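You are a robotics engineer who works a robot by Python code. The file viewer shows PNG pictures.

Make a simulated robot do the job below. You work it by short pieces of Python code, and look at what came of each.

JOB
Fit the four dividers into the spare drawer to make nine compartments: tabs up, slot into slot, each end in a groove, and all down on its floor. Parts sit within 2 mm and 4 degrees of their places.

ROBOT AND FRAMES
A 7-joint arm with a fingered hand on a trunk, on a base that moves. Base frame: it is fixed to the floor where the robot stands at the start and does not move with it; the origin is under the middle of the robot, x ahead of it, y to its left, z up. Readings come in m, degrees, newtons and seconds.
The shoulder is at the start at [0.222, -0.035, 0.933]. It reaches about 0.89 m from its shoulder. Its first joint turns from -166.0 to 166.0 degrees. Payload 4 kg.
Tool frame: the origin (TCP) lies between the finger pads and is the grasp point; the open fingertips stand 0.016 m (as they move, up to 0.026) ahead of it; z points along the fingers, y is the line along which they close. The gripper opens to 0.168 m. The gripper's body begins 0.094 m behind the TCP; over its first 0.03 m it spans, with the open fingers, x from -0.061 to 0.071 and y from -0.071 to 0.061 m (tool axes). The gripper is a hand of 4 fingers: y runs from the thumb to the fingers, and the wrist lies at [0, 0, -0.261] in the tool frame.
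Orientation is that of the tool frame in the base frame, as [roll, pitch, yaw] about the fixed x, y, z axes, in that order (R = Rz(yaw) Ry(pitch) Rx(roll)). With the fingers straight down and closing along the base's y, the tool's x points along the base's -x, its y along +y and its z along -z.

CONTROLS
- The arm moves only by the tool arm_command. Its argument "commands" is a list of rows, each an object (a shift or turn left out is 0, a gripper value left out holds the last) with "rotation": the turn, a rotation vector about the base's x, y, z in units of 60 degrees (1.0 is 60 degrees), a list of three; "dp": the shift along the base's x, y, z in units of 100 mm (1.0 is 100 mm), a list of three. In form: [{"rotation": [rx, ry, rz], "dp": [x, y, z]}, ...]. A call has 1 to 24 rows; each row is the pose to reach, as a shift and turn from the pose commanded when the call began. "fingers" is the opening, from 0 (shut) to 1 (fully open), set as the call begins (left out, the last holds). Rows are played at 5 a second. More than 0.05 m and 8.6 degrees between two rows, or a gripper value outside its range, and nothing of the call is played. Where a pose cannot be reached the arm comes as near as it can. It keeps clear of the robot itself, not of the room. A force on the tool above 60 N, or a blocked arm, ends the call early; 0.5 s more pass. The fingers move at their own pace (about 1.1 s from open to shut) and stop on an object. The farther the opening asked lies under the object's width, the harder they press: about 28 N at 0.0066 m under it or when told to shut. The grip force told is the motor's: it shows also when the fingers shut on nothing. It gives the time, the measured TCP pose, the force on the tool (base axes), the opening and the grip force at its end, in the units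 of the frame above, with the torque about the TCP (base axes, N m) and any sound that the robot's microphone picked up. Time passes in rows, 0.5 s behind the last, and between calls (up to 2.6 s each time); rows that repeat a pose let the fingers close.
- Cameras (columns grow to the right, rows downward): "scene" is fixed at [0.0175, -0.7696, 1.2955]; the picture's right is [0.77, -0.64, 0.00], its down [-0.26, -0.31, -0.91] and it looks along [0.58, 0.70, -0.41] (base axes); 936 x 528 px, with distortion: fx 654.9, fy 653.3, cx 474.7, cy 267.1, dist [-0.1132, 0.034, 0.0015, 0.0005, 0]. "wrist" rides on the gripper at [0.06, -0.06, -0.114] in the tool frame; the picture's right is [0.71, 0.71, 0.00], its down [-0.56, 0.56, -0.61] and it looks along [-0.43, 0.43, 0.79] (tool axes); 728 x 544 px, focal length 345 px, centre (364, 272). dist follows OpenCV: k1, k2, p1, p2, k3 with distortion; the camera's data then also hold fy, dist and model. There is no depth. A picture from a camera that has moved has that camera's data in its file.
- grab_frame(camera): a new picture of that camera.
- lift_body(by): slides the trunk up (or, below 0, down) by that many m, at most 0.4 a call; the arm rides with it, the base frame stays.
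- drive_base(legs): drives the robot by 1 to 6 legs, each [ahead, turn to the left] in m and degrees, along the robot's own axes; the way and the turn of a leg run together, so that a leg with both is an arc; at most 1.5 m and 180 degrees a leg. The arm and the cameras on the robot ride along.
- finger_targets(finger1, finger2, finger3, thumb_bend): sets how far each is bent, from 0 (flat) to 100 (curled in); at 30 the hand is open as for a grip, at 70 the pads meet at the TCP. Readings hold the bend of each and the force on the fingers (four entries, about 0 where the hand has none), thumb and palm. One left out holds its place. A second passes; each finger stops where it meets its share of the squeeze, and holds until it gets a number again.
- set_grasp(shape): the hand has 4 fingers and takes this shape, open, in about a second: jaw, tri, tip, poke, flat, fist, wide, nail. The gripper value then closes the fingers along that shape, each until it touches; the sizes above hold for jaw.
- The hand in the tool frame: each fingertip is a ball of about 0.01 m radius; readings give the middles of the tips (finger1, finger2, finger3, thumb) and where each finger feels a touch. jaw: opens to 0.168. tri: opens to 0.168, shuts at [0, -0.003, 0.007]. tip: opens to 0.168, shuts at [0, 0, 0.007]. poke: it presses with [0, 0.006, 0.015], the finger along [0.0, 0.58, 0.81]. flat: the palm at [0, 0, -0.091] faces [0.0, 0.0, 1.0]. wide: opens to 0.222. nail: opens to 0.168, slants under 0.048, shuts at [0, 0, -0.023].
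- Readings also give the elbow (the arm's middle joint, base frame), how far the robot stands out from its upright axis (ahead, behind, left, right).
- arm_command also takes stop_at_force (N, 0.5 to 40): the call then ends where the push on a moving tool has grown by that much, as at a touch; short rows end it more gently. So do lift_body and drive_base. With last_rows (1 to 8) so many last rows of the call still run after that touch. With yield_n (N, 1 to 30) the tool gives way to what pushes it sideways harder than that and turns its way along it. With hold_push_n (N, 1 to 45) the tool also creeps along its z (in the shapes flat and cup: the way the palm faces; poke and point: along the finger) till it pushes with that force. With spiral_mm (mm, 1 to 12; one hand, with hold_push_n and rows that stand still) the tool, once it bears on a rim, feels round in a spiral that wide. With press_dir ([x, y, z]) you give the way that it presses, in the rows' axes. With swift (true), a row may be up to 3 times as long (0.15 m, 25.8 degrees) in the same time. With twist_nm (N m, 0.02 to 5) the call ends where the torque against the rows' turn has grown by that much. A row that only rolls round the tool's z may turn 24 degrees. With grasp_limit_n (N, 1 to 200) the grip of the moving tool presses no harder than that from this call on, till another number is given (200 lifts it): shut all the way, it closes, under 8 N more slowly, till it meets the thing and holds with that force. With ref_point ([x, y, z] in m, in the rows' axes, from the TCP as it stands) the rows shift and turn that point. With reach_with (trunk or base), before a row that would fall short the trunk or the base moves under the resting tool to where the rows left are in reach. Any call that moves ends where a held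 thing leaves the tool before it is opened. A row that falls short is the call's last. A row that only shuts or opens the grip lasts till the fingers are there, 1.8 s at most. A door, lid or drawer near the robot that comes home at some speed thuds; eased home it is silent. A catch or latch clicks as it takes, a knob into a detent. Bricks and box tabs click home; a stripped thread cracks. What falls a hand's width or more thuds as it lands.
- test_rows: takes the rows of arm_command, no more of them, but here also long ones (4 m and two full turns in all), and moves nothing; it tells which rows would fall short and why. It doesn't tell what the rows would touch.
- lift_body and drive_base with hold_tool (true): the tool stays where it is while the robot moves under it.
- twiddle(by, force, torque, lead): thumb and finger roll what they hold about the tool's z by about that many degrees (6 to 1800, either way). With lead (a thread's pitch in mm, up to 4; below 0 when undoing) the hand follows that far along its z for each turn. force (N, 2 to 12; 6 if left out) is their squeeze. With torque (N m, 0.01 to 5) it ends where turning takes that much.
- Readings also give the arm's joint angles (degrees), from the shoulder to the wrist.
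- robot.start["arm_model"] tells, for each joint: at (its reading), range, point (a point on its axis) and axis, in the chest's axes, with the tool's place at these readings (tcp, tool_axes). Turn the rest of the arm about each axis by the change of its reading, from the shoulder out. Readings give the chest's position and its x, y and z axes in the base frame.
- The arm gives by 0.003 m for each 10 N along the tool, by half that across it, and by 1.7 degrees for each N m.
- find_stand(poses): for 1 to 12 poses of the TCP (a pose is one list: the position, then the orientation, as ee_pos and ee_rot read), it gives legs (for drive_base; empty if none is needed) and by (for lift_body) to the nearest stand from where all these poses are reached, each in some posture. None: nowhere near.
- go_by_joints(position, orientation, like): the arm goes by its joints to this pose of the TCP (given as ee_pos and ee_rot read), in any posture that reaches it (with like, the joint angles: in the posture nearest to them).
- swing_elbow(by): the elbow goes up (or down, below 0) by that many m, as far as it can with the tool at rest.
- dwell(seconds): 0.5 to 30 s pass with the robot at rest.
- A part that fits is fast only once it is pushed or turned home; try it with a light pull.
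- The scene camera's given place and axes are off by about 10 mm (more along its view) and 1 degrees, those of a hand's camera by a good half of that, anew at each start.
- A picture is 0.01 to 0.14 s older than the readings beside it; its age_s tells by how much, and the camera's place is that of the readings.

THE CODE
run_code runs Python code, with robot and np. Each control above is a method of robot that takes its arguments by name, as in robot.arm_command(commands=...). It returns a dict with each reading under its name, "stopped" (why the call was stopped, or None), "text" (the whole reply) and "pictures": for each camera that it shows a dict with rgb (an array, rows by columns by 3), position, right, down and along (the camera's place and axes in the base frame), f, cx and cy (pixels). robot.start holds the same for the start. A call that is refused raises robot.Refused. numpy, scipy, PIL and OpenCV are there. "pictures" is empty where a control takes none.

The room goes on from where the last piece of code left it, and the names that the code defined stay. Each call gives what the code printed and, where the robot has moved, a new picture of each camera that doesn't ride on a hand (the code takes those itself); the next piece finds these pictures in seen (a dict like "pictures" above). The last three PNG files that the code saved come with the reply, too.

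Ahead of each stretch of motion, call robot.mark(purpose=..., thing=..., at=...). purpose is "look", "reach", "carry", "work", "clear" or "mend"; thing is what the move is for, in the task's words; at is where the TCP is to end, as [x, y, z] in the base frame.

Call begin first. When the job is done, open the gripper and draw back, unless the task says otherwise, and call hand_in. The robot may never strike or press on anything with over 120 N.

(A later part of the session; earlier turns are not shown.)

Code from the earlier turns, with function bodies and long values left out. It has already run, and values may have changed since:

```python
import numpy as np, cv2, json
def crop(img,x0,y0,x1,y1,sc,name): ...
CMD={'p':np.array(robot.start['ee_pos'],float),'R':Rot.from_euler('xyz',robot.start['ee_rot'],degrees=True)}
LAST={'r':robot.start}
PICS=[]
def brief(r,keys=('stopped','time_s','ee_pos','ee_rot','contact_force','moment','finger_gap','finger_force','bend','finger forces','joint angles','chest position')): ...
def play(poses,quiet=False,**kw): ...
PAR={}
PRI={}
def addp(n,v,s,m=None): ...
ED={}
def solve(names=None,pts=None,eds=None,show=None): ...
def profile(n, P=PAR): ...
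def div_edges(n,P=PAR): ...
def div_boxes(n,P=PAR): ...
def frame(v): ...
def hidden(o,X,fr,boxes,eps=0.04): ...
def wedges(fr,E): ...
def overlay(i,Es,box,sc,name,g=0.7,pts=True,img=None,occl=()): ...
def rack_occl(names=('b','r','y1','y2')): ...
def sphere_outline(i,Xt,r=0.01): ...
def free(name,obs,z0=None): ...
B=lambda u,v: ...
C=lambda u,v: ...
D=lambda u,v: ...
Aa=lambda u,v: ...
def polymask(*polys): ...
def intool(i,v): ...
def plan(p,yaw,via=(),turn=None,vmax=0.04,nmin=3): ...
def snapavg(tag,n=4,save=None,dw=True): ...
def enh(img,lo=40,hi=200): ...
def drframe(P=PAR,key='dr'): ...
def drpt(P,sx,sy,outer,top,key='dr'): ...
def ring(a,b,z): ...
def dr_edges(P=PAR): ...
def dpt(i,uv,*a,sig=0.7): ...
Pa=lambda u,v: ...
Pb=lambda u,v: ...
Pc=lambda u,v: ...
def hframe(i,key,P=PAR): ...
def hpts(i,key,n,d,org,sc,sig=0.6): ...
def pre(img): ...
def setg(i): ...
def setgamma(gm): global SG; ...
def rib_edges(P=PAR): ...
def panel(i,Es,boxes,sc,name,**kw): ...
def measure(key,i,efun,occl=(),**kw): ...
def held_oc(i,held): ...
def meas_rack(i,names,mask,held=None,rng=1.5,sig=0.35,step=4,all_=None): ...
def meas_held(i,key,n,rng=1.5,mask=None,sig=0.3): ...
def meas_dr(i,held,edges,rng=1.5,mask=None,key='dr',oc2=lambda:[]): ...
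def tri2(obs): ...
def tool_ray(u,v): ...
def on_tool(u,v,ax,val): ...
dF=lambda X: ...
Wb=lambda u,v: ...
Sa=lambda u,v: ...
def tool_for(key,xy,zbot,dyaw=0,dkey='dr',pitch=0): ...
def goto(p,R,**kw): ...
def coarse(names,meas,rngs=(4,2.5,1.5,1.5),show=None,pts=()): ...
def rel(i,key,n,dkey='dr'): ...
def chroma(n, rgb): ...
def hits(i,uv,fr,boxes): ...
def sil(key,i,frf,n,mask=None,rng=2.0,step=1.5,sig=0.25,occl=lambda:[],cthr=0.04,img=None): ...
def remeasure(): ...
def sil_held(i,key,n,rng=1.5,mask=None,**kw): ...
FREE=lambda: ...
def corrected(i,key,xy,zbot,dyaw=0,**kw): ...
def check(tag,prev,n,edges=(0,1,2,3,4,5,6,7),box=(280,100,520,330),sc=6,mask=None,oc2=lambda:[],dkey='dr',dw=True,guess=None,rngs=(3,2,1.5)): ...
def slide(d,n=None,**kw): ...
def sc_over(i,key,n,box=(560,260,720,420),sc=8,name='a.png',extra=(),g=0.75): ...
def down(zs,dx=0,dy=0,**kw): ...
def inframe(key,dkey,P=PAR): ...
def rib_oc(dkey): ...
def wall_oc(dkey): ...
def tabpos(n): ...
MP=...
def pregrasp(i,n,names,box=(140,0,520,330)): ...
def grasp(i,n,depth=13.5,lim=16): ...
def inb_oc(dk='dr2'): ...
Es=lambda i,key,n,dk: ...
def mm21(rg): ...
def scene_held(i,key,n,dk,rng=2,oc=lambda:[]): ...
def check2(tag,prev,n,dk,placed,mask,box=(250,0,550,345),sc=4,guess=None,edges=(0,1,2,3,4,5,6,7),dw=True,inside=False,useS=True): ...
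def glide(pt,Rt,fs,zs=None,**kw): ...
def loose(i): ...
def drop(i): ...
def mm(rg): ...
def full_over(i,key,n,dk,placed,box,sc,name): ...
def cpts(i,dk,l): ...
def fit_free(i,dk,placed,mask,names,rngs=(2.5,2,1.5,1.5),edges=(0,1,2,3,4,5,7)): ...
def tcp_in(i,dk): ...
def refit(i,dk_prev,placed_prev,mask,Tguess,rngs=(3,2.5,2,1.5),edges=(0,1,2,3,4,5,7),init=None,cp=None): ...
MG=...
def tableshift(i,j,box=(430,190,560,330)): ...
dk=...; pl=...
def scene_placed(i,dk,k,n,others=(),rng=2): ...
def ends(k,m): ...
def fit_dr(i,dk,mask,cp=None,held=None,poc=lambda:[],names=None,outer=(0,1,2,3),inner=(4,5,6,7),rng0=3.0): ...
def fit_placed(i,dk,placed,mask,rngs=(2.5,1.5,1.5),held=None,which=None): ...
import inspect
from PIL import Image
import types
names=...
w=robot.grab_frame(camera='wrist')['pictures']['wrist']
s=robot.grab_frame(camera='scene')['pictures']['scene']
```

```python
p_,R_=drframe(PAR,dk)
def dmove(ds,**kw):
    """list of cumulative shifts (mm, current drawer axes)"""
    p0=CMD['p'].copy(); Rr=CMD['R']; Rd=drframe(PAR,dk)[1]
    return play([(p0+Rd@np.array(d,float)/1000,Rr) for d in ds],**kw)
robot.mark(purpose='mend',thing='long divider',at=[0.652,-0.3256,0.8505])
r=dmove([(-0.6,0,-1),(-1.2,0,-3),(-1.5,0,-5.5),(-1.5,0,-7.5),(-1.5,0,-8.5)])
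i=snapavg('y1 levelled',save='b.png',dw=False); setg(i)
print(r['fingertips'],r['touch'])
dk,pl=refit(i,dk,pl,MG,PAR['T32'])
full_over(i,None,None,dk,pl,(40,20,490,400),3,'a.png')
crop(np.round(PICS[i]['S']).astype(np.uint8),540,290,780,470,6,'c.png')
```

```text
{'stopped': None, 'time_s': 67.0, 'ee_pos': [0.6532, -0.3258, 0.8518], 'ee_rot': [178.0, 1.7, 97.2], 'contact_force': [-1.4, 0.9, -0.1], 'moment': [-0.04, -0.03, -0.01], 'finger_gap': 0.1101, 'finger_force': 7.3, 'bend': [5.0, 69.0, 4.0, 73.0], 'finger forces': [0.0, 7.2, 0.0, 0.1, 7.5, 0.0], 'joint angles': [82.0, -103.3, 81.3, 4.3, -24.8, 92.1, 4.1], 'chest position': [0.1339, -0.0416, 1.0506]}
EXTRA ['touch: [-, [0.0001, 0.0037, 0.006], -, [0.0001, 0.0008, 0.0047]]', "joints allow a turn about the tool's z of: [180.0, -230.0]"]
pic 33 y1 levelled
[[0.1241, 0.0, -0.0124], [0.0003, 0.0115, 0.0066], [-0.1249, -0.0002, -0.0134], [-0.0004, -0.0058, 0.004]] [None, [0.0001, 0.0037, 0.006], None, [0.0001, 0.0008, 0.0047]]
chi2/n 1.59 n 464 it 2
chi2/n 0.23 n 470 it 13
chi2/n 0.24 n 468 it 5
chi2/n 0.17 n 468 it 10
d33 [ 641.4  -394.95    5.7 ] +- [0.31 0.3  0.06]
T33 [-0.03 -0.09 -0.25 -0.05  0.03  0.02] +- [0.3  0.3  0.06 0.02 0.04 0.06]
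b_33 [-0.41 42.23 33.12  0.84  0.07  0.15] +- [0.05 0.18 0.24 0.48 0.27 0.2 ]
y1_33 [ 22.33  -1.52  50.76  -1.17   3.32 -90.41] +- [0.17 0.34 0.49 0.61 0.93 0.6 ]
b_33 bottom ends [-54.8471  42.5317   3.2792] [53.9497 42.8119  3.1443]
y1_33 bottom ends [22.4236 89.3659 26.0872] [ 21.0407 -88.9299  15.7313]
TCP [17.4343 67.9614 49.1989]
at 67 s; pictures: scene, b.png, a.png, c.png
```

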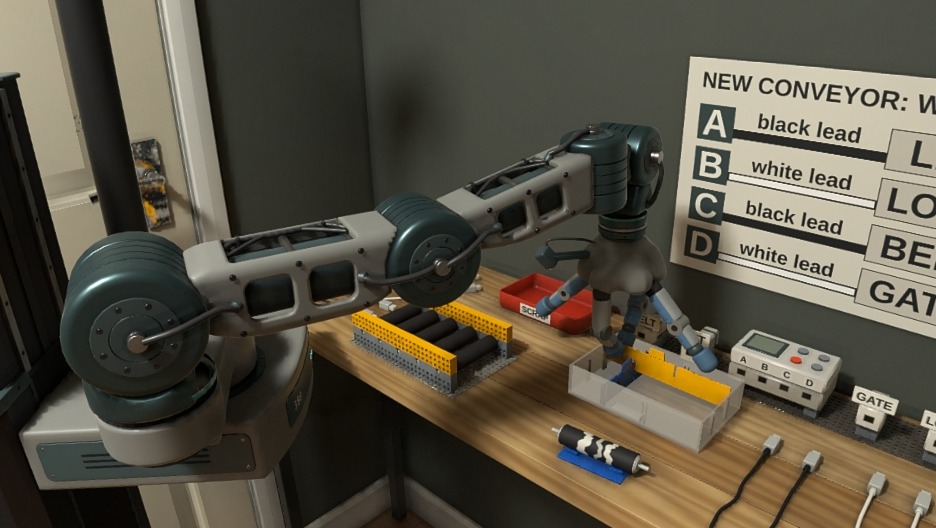

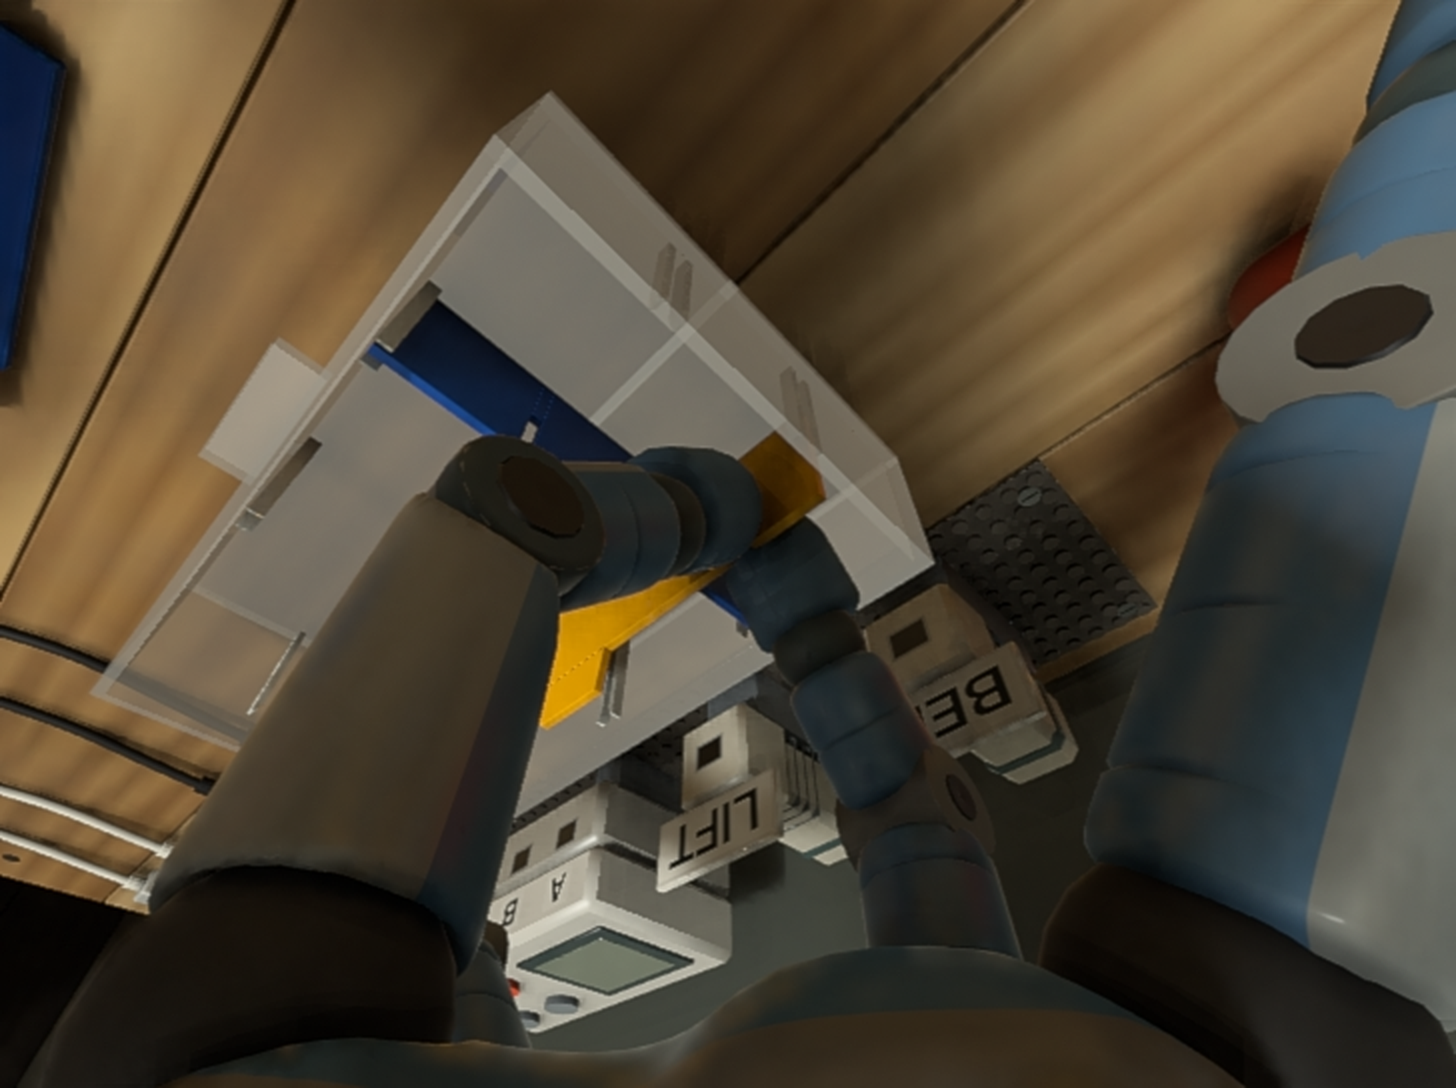

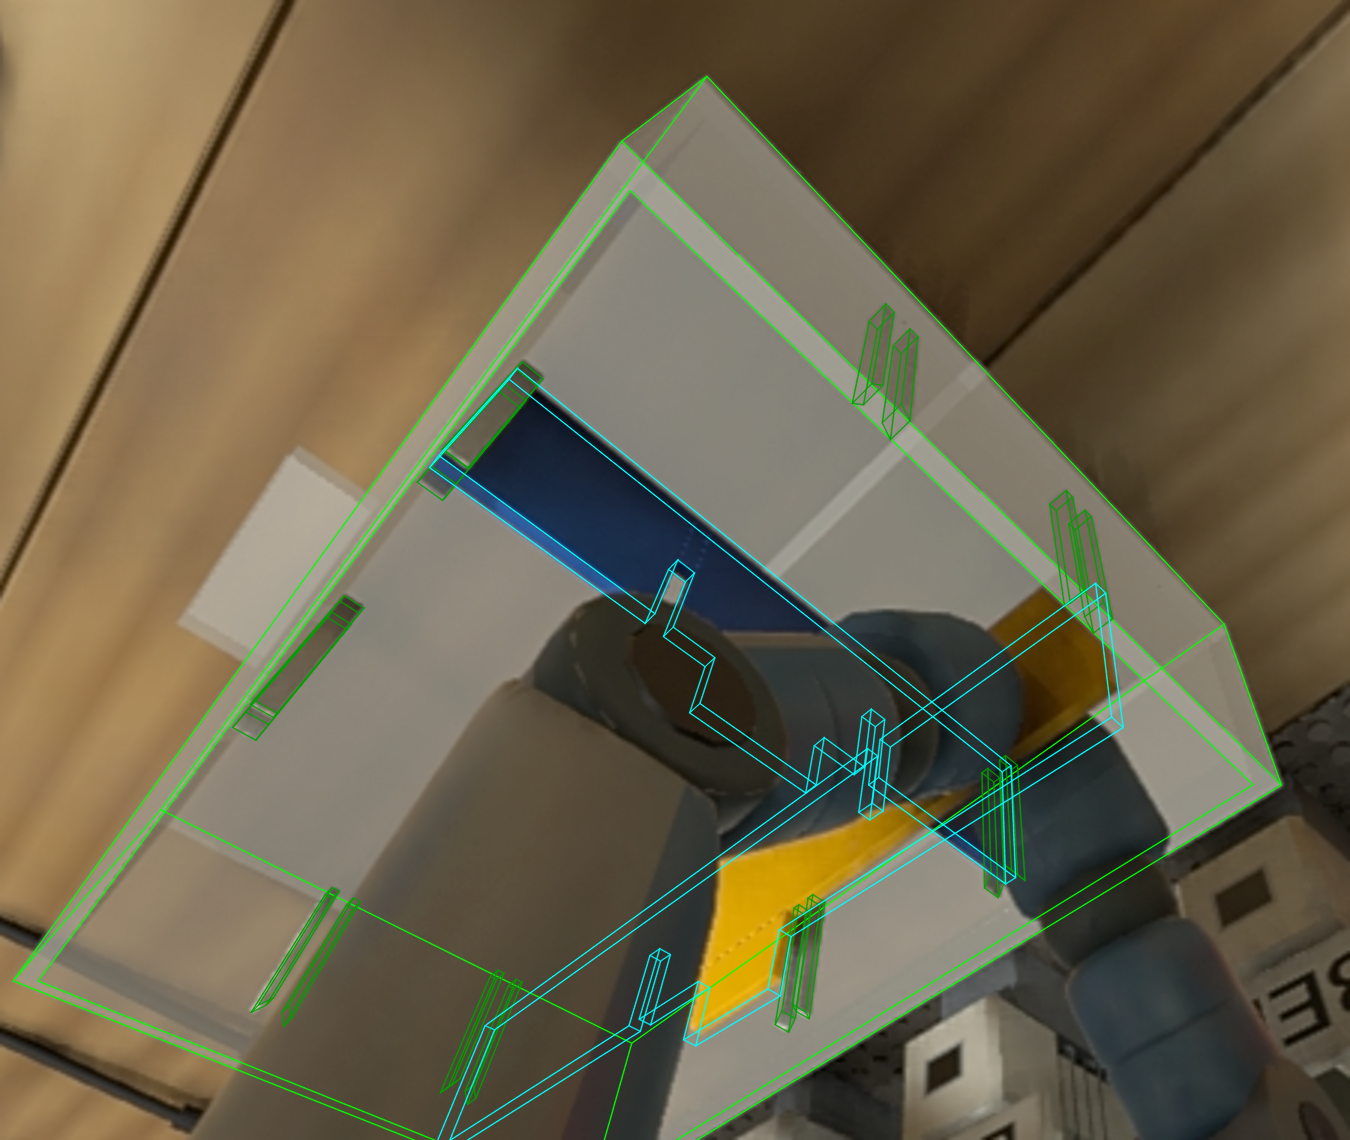

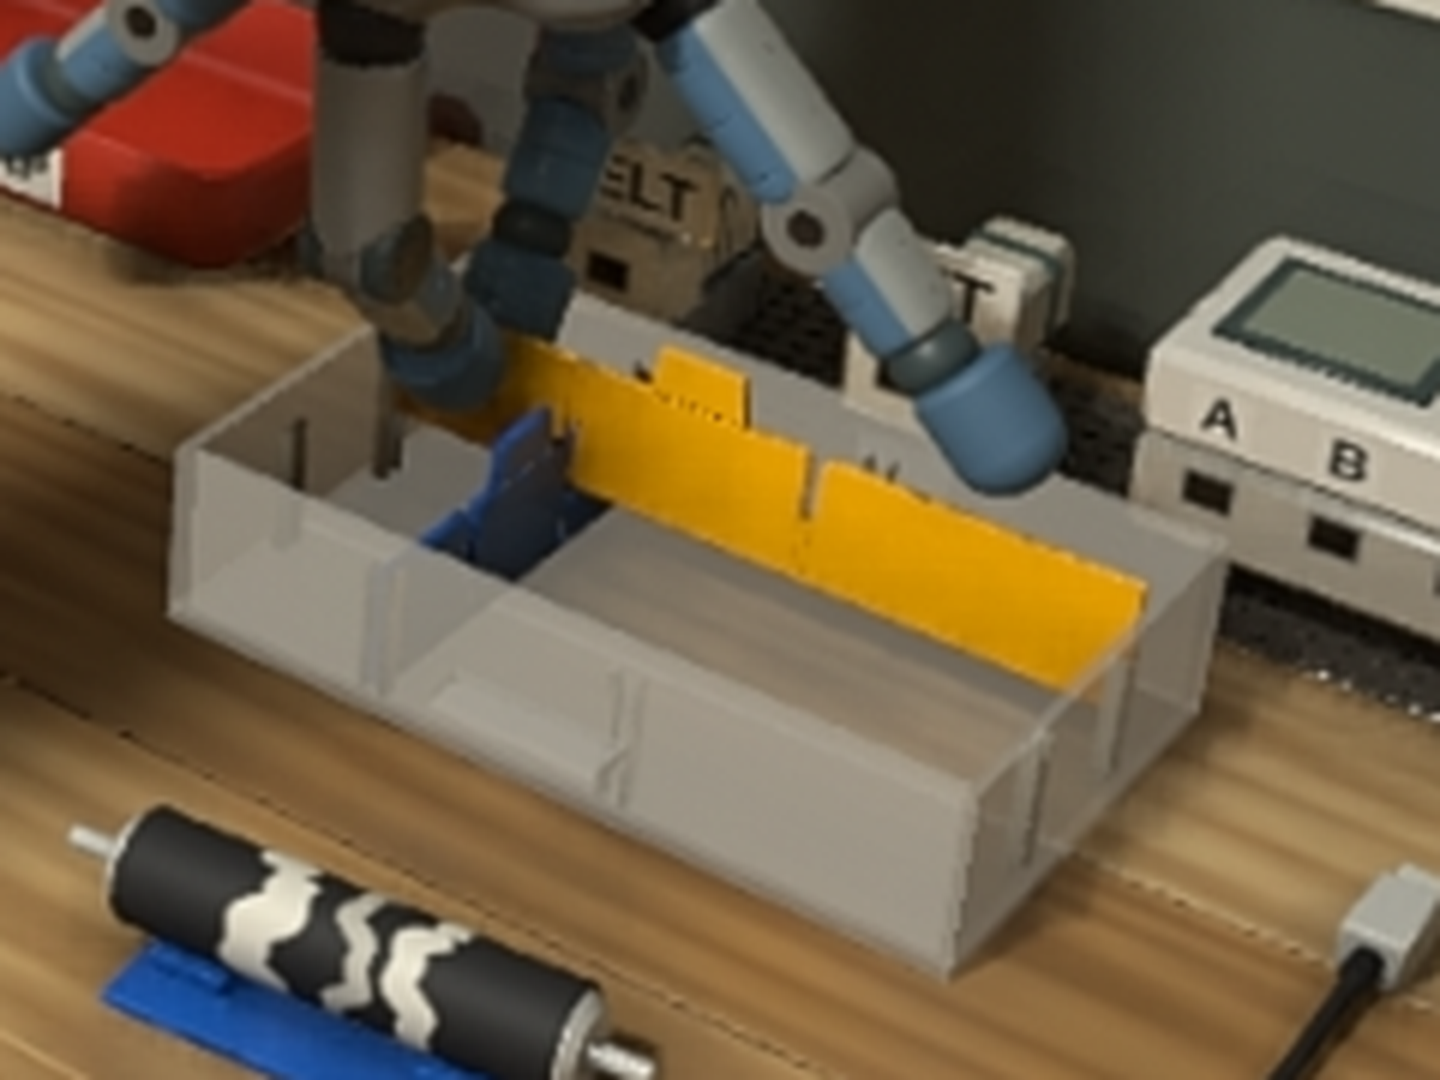

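```python
addp('y1_33',[20.5,-0.3,48.0,-2,3,-90],[2,1,5,2,3,1])
fit_placed(i,dk,pl,MG,rngs=(2.5,2,1.5,1.5),which=['y1_33'])
for rg in (2.5,1.5):
    e=scene_placed(i,dk,'y1_33','y1',others=[('b_33','b')],rng=rg)
    solve(names=['y1_33'],pts=[],eds=[e,ED[('y1_33',i)]]); ends('y1_33','y1')
full_over(i,None,None,dk,pl,(200,120,490,400),4,'a.png')
sc_over(i,None,None,box=(560,320,760,460),sc=7,name='b.png',extra=[(wedges(inframe('y1_33',dk),div_edges('y1')),(255,0,0)),(wedges(drframe(PAR,dk),dr_edges()),(0,255,0))])
```

```text
chi2/n 1.71 n 42 it 9
chi2/n 1.10 n 37 it 3
chi2/n 0.97 n 39 it 2
chi2/n 0.99 n 37 it 2
y1_33 [ 21.     0.19  49.94  -4.14   2.15 -89.8 ] +- [0.13 0.34 0.24 0.49 0.64 0.49]
y1_33 bottom ends [18.6456 90.5368 23.4719] [ 19.0314 -87.9393  16.787 ]
chi2/n 1.60 n 87 it 4
y1_33 [ 21.04   0.28  50.16  -3.53   1.72 -89.7 ] +- [0.13 0.21 0.13 0.28 0.36 0.32]
y1_33 bottom ends [18.8056 90.4291 22.9926] [ 19.5823 -88.0908  17.6473]
chi2/n 1.58 n 91 it 2
y1_33 [ 21.01   0.24  50.18  -3.58   1.57 -89.8 ] +- [0.13 0.2  0.13 0.28 0.35 0.31]
y1_33 bottom ends [18.9074 90.315  22.785 ] [ 19.3777 -88.2194  17.9046]
at 67 s; pictures: a.png, b.png
```

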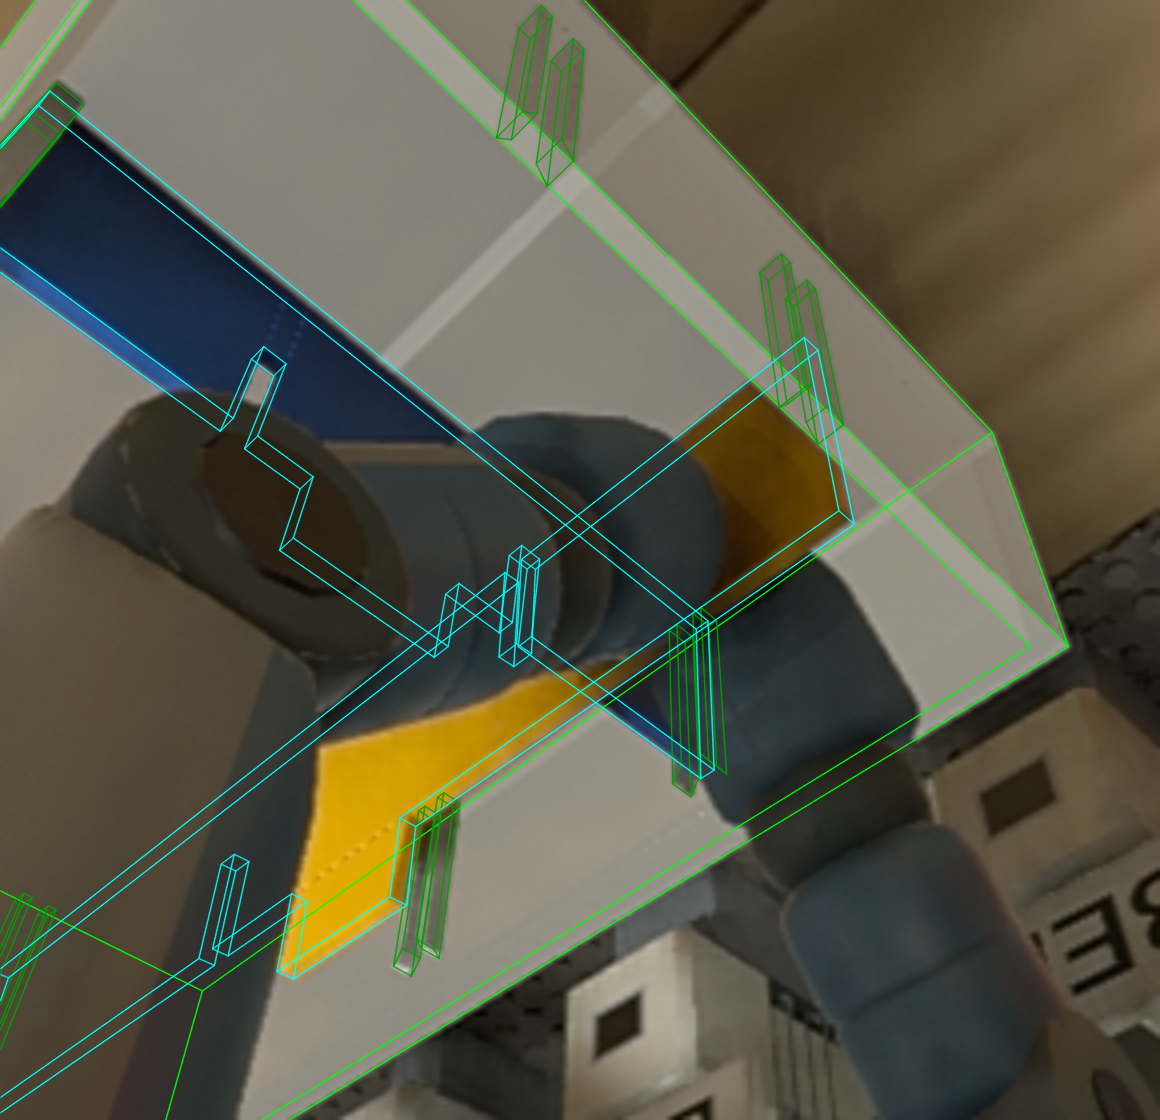

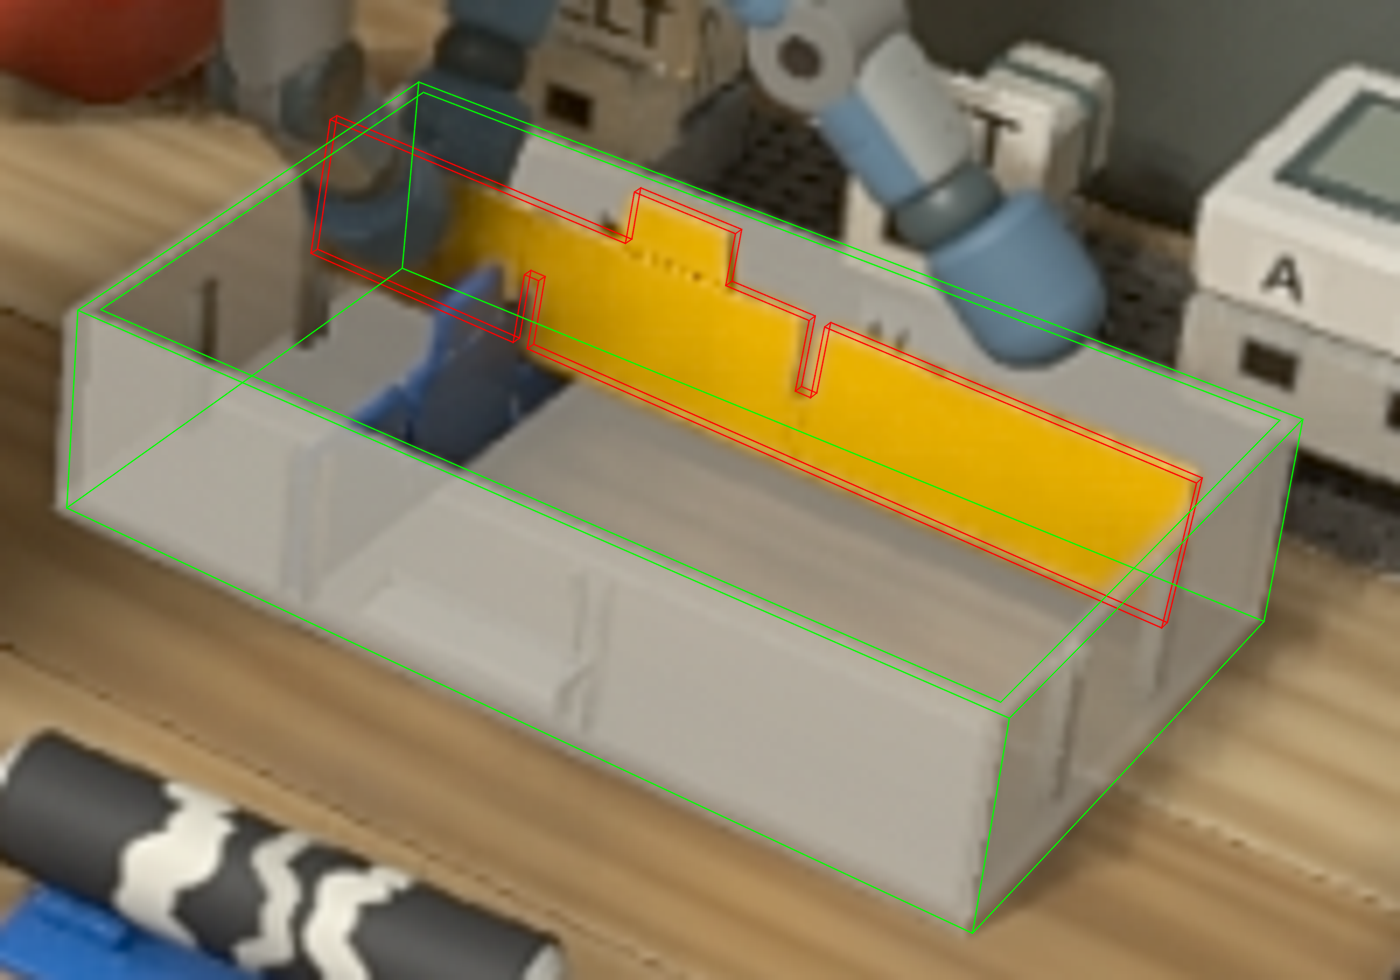

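```python
robot.mark(purpose='carry',thing='long divider',at=[0.6522,-0.3258,0.8478])
r=dmove([(-0.5,0,-1.3),(-0.8,0,-2.8),(-0.8,0,-4)])
print(r['fingertips'],r['touch'])
i=snapavg('y1 lower',dw=False); setg(i)
addp('y1_33',PAR['y1_33']+[-0.3,0,-3.3,1,-0.5,0],[2,1,5,2,3,1])
dk,pl=refit(i,dk,pl,MG,PAR['T33'])
for rg in (2.5,1.5):
    e=scene_placed(i,dk,pl[1][0],'y1',others=[pl[0]],rng=rg)
    solve(names=[pl[1][0]],pts=[],eds=[e,ED[(pl[1][0],i)]]); ends(*pl[1])
full_over(i,None,None,dk,pl,(200,120,490,400),4,'a.png')
sc_over(i,None,None,box=(560,320,760,460),sc=7,name='b.png',extra=[(wedges(inframe(pl[1][0],dk),div_edges('y1')),(255,0,0)),(wedges(drframe(PAR,dk),dr_edges()),(0,255,0))])
```

```text
{'stopped': None, 'time_s': 67.9, 'ee_pos': [0.6502, -0.3249, 0.8471], 'ee_rot': [178.0, 1.7, 97.2], 'contact_force': [-1.4, -0.2, 1.1], 'moment': [0.04, 0.0, 0.01], 'finger_gap': 0.1101, 'finger_force': 7.6, 'bend': [5.0, 69.0, 4.0, 73.0], 'finger forces': [0.0, 7.1, 0.0, 0.0, 7.9, 0.0], 'joint angles': [81.5, -102.1, 81.7, 4.3, -30.2, 91.7, 8.9], 'chest position': [0.1339, -0.0416, 1.0503]}
EXTRA ['touch: [-, [-0.0012, 0.0039, 0.0063], -, [0.0, 0.0014, 0.0047]]', "joints allow a turn about the tool's z of: [180.0, -230.0]"]
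[[0.1241, 0.0, -0.0124], [0.0003, 0.0115, 0.0066], [-0.1249, -0.0002, -0.0134], [-0.0004, -0.0058, 0.004]] [None, [-0.0012, 0.0039, 0.0063], None, [0.0, 0.0014, 0.0047]]
pic 34 y1 lower
chi2/n 3.64 n 486 it 1
chi2/n 1.64 n 456 it 10
chi2/n 1.61 n 464 it 10
chi2/n 1.11 n 448 it 3
d34 [ 641.63 -394.33    5.87] +- [0.31 0.3  0.06]
T34 [ 0.17 -0.03 -0.5  -0.07  0.01  0.03] +- [0.3  0.3  0.06 0.02 0.04 0.06]
b_34 [-0.41 42.11 33.11  0.27  0.07  0.16] +- [1.   0.22 0.29 0.3  0.27 0.21]
y1_34 [ 18.51   0.79  44.42  -7.69   0.76 -89.33] +- [0.68 0.9  1.05 0.81 1.14 0.79]
b_34 bottom ends [-54.8448  42.1017   3.2661] [53.9519 42.4057  3.136 ]
y1_34 bottom ends [13.5434 90.429  15.958 ] [ 15.4702 -88.1467  13.599 ]
TCP [15.5555 67.8814 44.6938]
chi2/n 2.30 n 91 it 14
y1_34 [ 19.44   1.44  45.95  -1.58   0.58 -88.07] +- [0.23 0.23 0.22 0.46 0.31 0.29]
y1_34 bottom ends [15.6026 90.9614 16.9476] [ 21.6038 -87.5305  15.1548]
chi2/n 2.26 n 85 it 7
y1_34 [ 19.25   1.5   45.67  -0.8    0.27 -88.51] +- [0.18 0.2  0.18 0.43 0.33 0.28]
y1_34 bottom ends [16.5079 90.9001 16.1912] [ 21.1595 -87.639   15.3426]
at 68 s; pictures: scene, a.png, b.png
```

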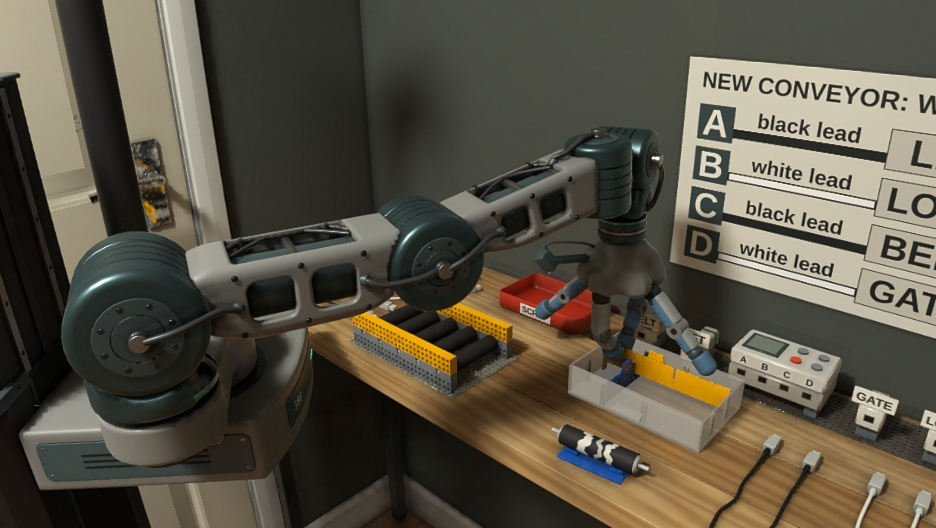

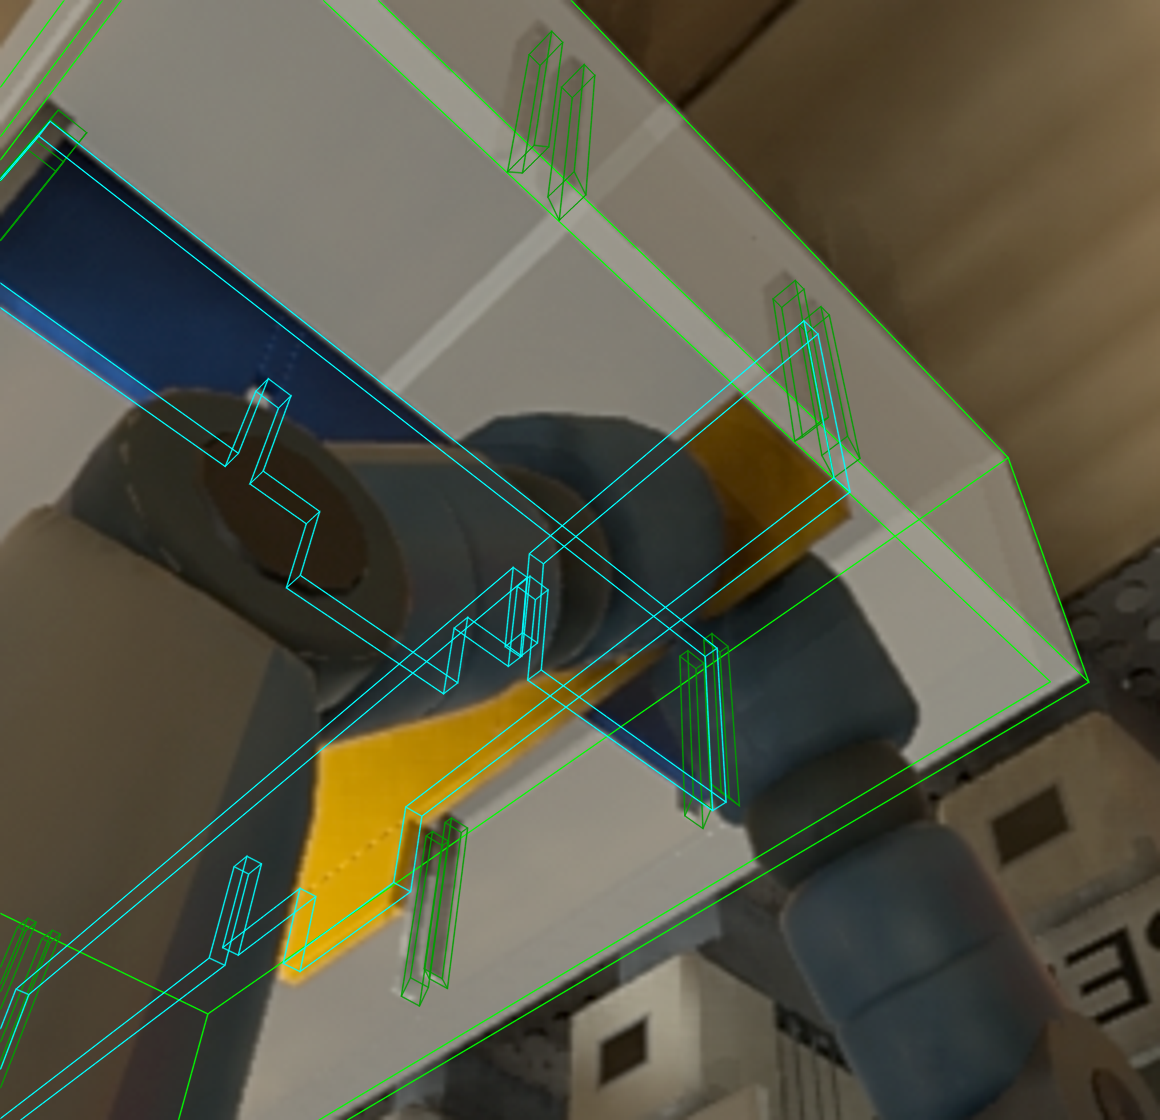

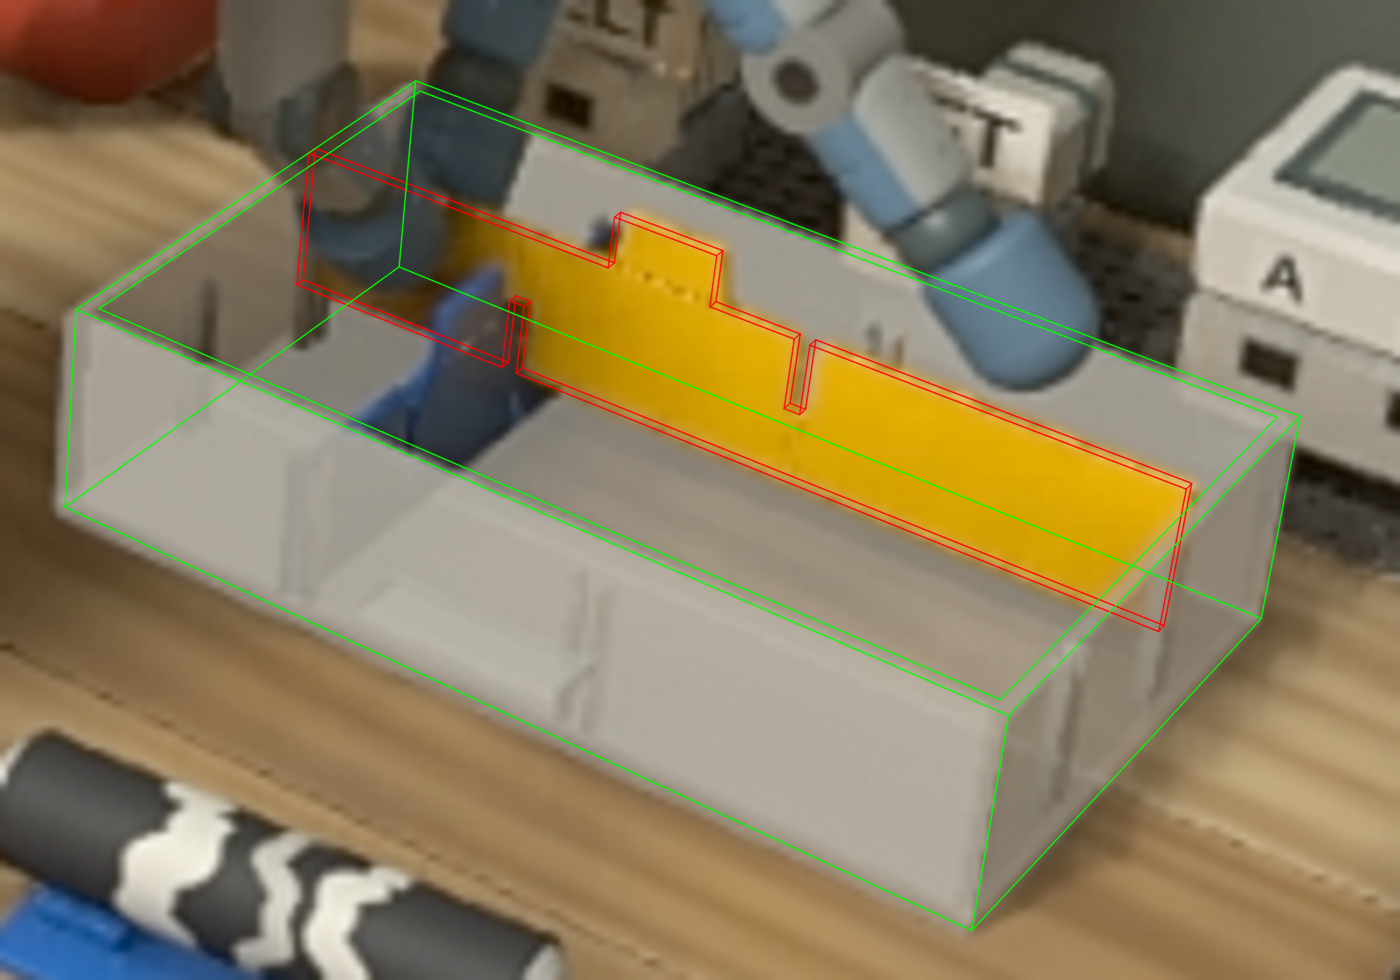

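```python
robot.mark(purpose='clear',thing='long divider',at=[0.6502,-0.3249,0.8471])
r=robot.finger_targets(finger2=68,thumb_bend=68); LAST['r']=r; brief(r); print(r['fingertips'],r['touch']); print([l for l in r['text'].split('\n') if l.split(':')[0] not in robot.start])
i=snapavg('y1 released',dw=False,save='a.png'); setg(i)
crop(np.round(PICS[i]['S']).astype(np.uint8),560,320,760,460,7,'b.png')
```

```text
{'stopped': None, 'time_s': 68.9, 'ee_pos': [0.6504, -0.3247, 0.8469], 'ee_rot': [178.0, 1.7, 97.2], 'contact_force': [-0.2, 0.0, 0.6], 'moment': [-0.02, 0.01, -0.02], 'finger_gap': 0.1111, 'finger_force': 0.0, 'bend': [5.0, 68.0, 4.0, 68.0], 'finger forces': [0.1, 0.1, 0.0, 0.0, 0.0, 0.0], 'joint angles': [81.4, -102.1, 81.7, 4.5, -30.2, 91.6, 8.8], 'chest position': [0.1339, -0.0416, 1.0503]}
Traceback (most recent call last):
  File "code79", line 2, in <module>
    r=robot.finger_targets(finger2=68,thumb_bend=68); LAST['r']=r; brief(r); print(r['fingertips'],r['touch']); print([l for l in r['text'].split('\n') if l.split(':')[0] not in robot.start])
                                                                                                   ~^^^^^^^^^
KeyError: 'touch'
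at 69 s; pictures: scene
```

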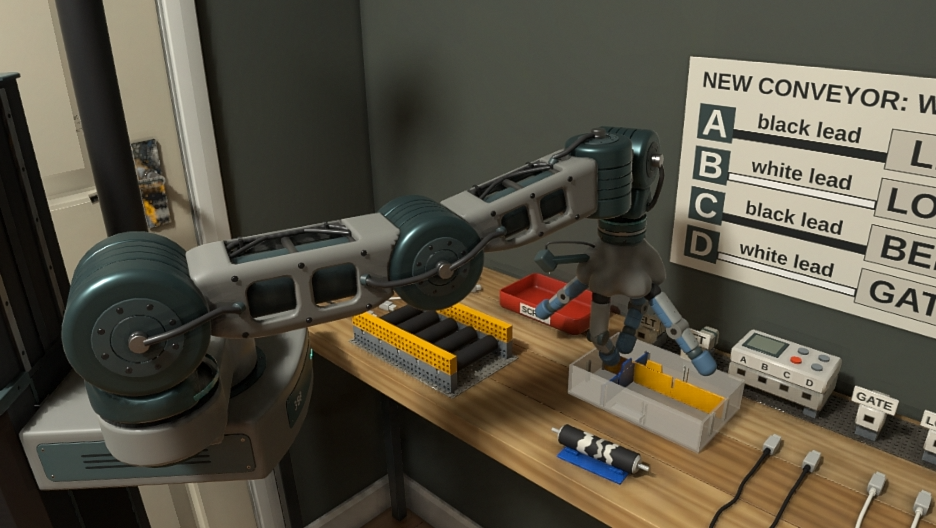

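```python
print(r['fingertips'])
i=snapavg('y1 released',dw=False,save='c.png'); setg(i)
crop(np.round(PICS[i]['S']).astype(np.uint8),560,320,760,460,7,'b.png')
```

```text
[[0.1241, 0.0, -0.0124], [0.0004, 0.0143, 0.0068], [-0.1249, -0.0002, -0.0134], [-0.0004, -0.0145, 0.0076]]
pic 35 y1 released
at 69 s; pictures: c.png, b.png
```

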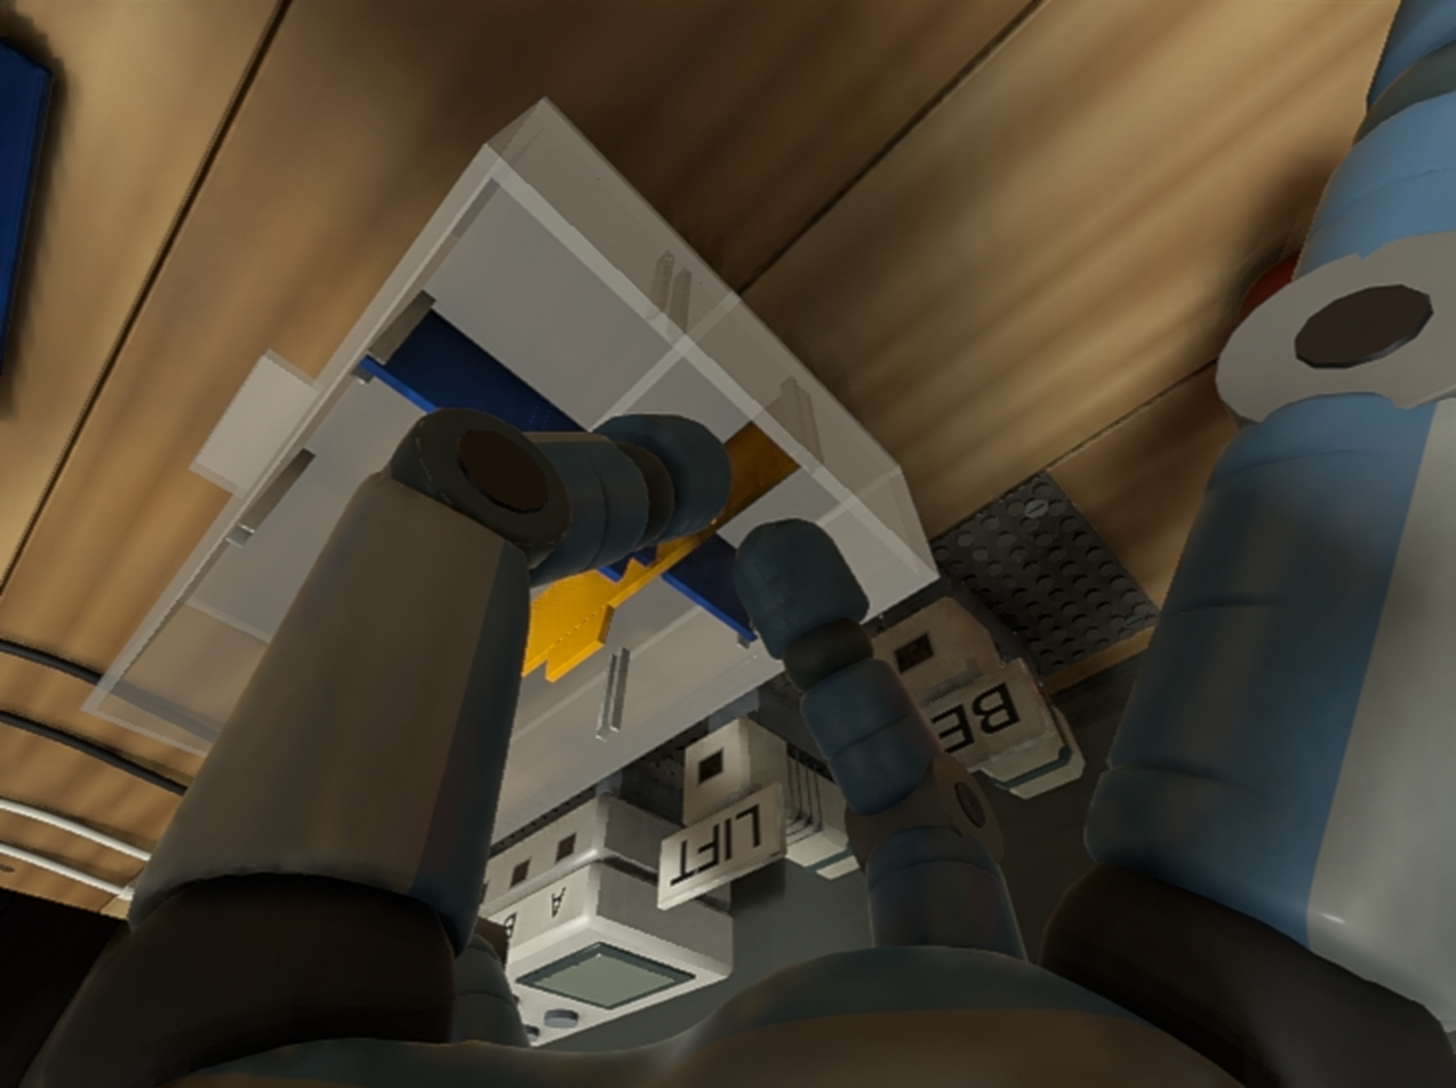

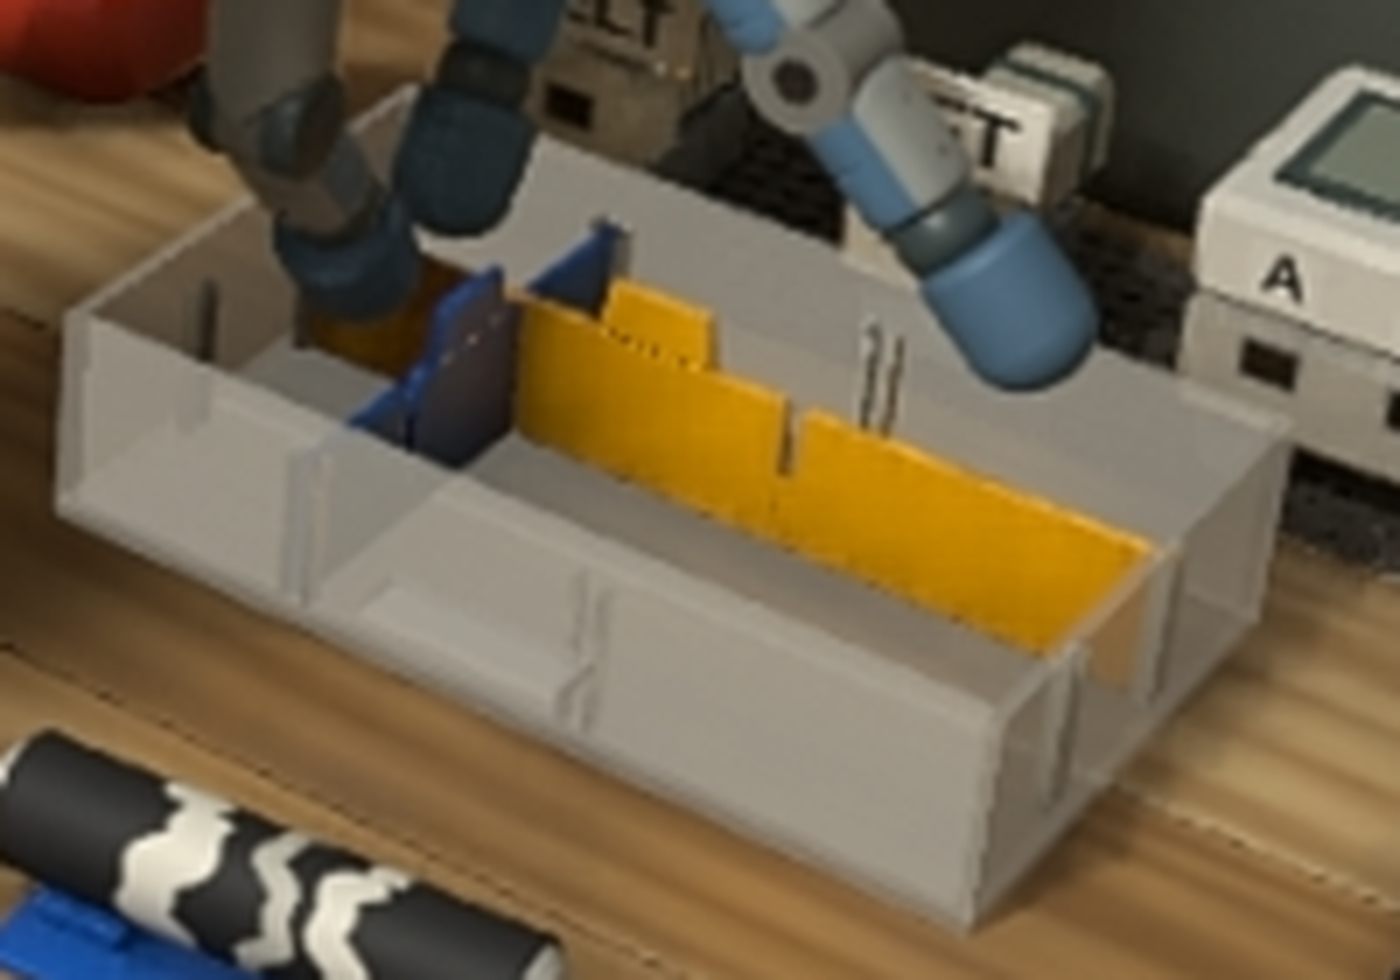

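```python
addp('d35',PAR['d34'],[5,5,3]); PAR['T35']=PAR['T33'].copy(); PRI['T35']=(PAR['T33'].copy(),np.array([.3,.3,.5,.06,.06,.06]))
cp=[((487,143),(-1,1,1,1)),((938,580),(1,1,1,1)),((82,710),(-1,-1,1,1)),((545,96),(-1,1,1,0)),((901,466),(1,1,1,0))]
dk='d35'; addp('b_35',PAR['b_33'],[1,1,1,1,.5,.5]); addp('y1_35',[20,0,33,0,0,-90],[1,1,3,2,2,.5]); pl=[('b_35','b'),('y1_35','y1')]
fit_dr(i,dk,MP,cp=cp,poc=lambda:[(inframe(k,dk),div_boxes(m)) for k,m in pl],inner=(4,5,7))
fit_placed(i,dk,pl,MP)
for rg in (2,1.5):
    e=scene_placed(i,dk,pl[1][0],'y1',others=[pl[0]],rng=rg)
    solve(names=[pl[1][0]],pts=[],eds=[e,ED[(pl[1][0],i)]]); ends(*pl[1])
print(tcp_in(i,dk))
full_over(i,None,None,dk,pl,(30,30,490,420),3,'a.png')
sc_over(i,None,None,box=(560,320,760,460),sc=7,name='b.png',extra=[(wedges(inframe(pl[1][0],dk),div_edges('y1')),(255,0,0)),(wedges(drframe(PAR,dk),dr_edges()),(0,255,0))])
```

```text
chi2/n 0.48 n 19 it 5
chi2/n 0.14 n 297 it 2
chi2/n 0.14 n 297 it 0
chi2/n 0.10 n 418 it 1
chi2/n 0.10 n 418 it 0
d35 [ 640.03 -394.51    5.91] +- [0.31 0.3  0.06]
T35 [ 0.   -0.05 -0.32 -0.02  0.01  0.02] +- [0.3  0.3  0.06 0.02 0.04 0.06]
chi2/n 0.05 n 39 it 1
chi2/n 0.05 n 39 it 1
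chi2/n 0.05 n 39 it 0
b_35 [-0.35 42.29 33.14  0.43  0.05  0.09] +- [0.06 0.18 0.24 0.61 0.4  0.3 ]
b_35 bottom ends [-54.772   42.4232   3.2781] [54.0251 42.5943  3.1774]
chi2/n 0.42 n 49 it 4
chi2/n 0.56 n 55 it 2
chi2/n 0.57 n 54 it 1
y1_35 [ 19.89   0.74  32.42   0.12   0.73 -89.76] +- [0.53 0.8  0.89 0.29 0.65 0.39]
y1_35 bottom ends [19.5764 90.4196  3.6558] [ 20.3272 -88.1659   1.3685]
chi2/n 0.91 n 100 it 3
y1_35 [ 20.59  -0.33  31.22  -0.16   0.72 -89.76] +- [0.12 0.19 0.17 0.15 0.25 0.17]
y1_35 bottom ends [20.1292 89.3383  2.4336] [ 20.8863 -89.2478   0.196 ]
chi2/n 1.02 n 103 it 3
y1_35 [ 20.37  -0.12  31.55  -0.21   0.38 -89.98] +- [0.13 0.22 0.18 0.15 0.26 0.17]
y1_35 bottom ends [20.2209 89.3824  2.2461] [ 20.2954 -89.2152   1.0473]
[17.2648 68.0752 44.6644]
at 69 s; pictures: a.png, b.png
```

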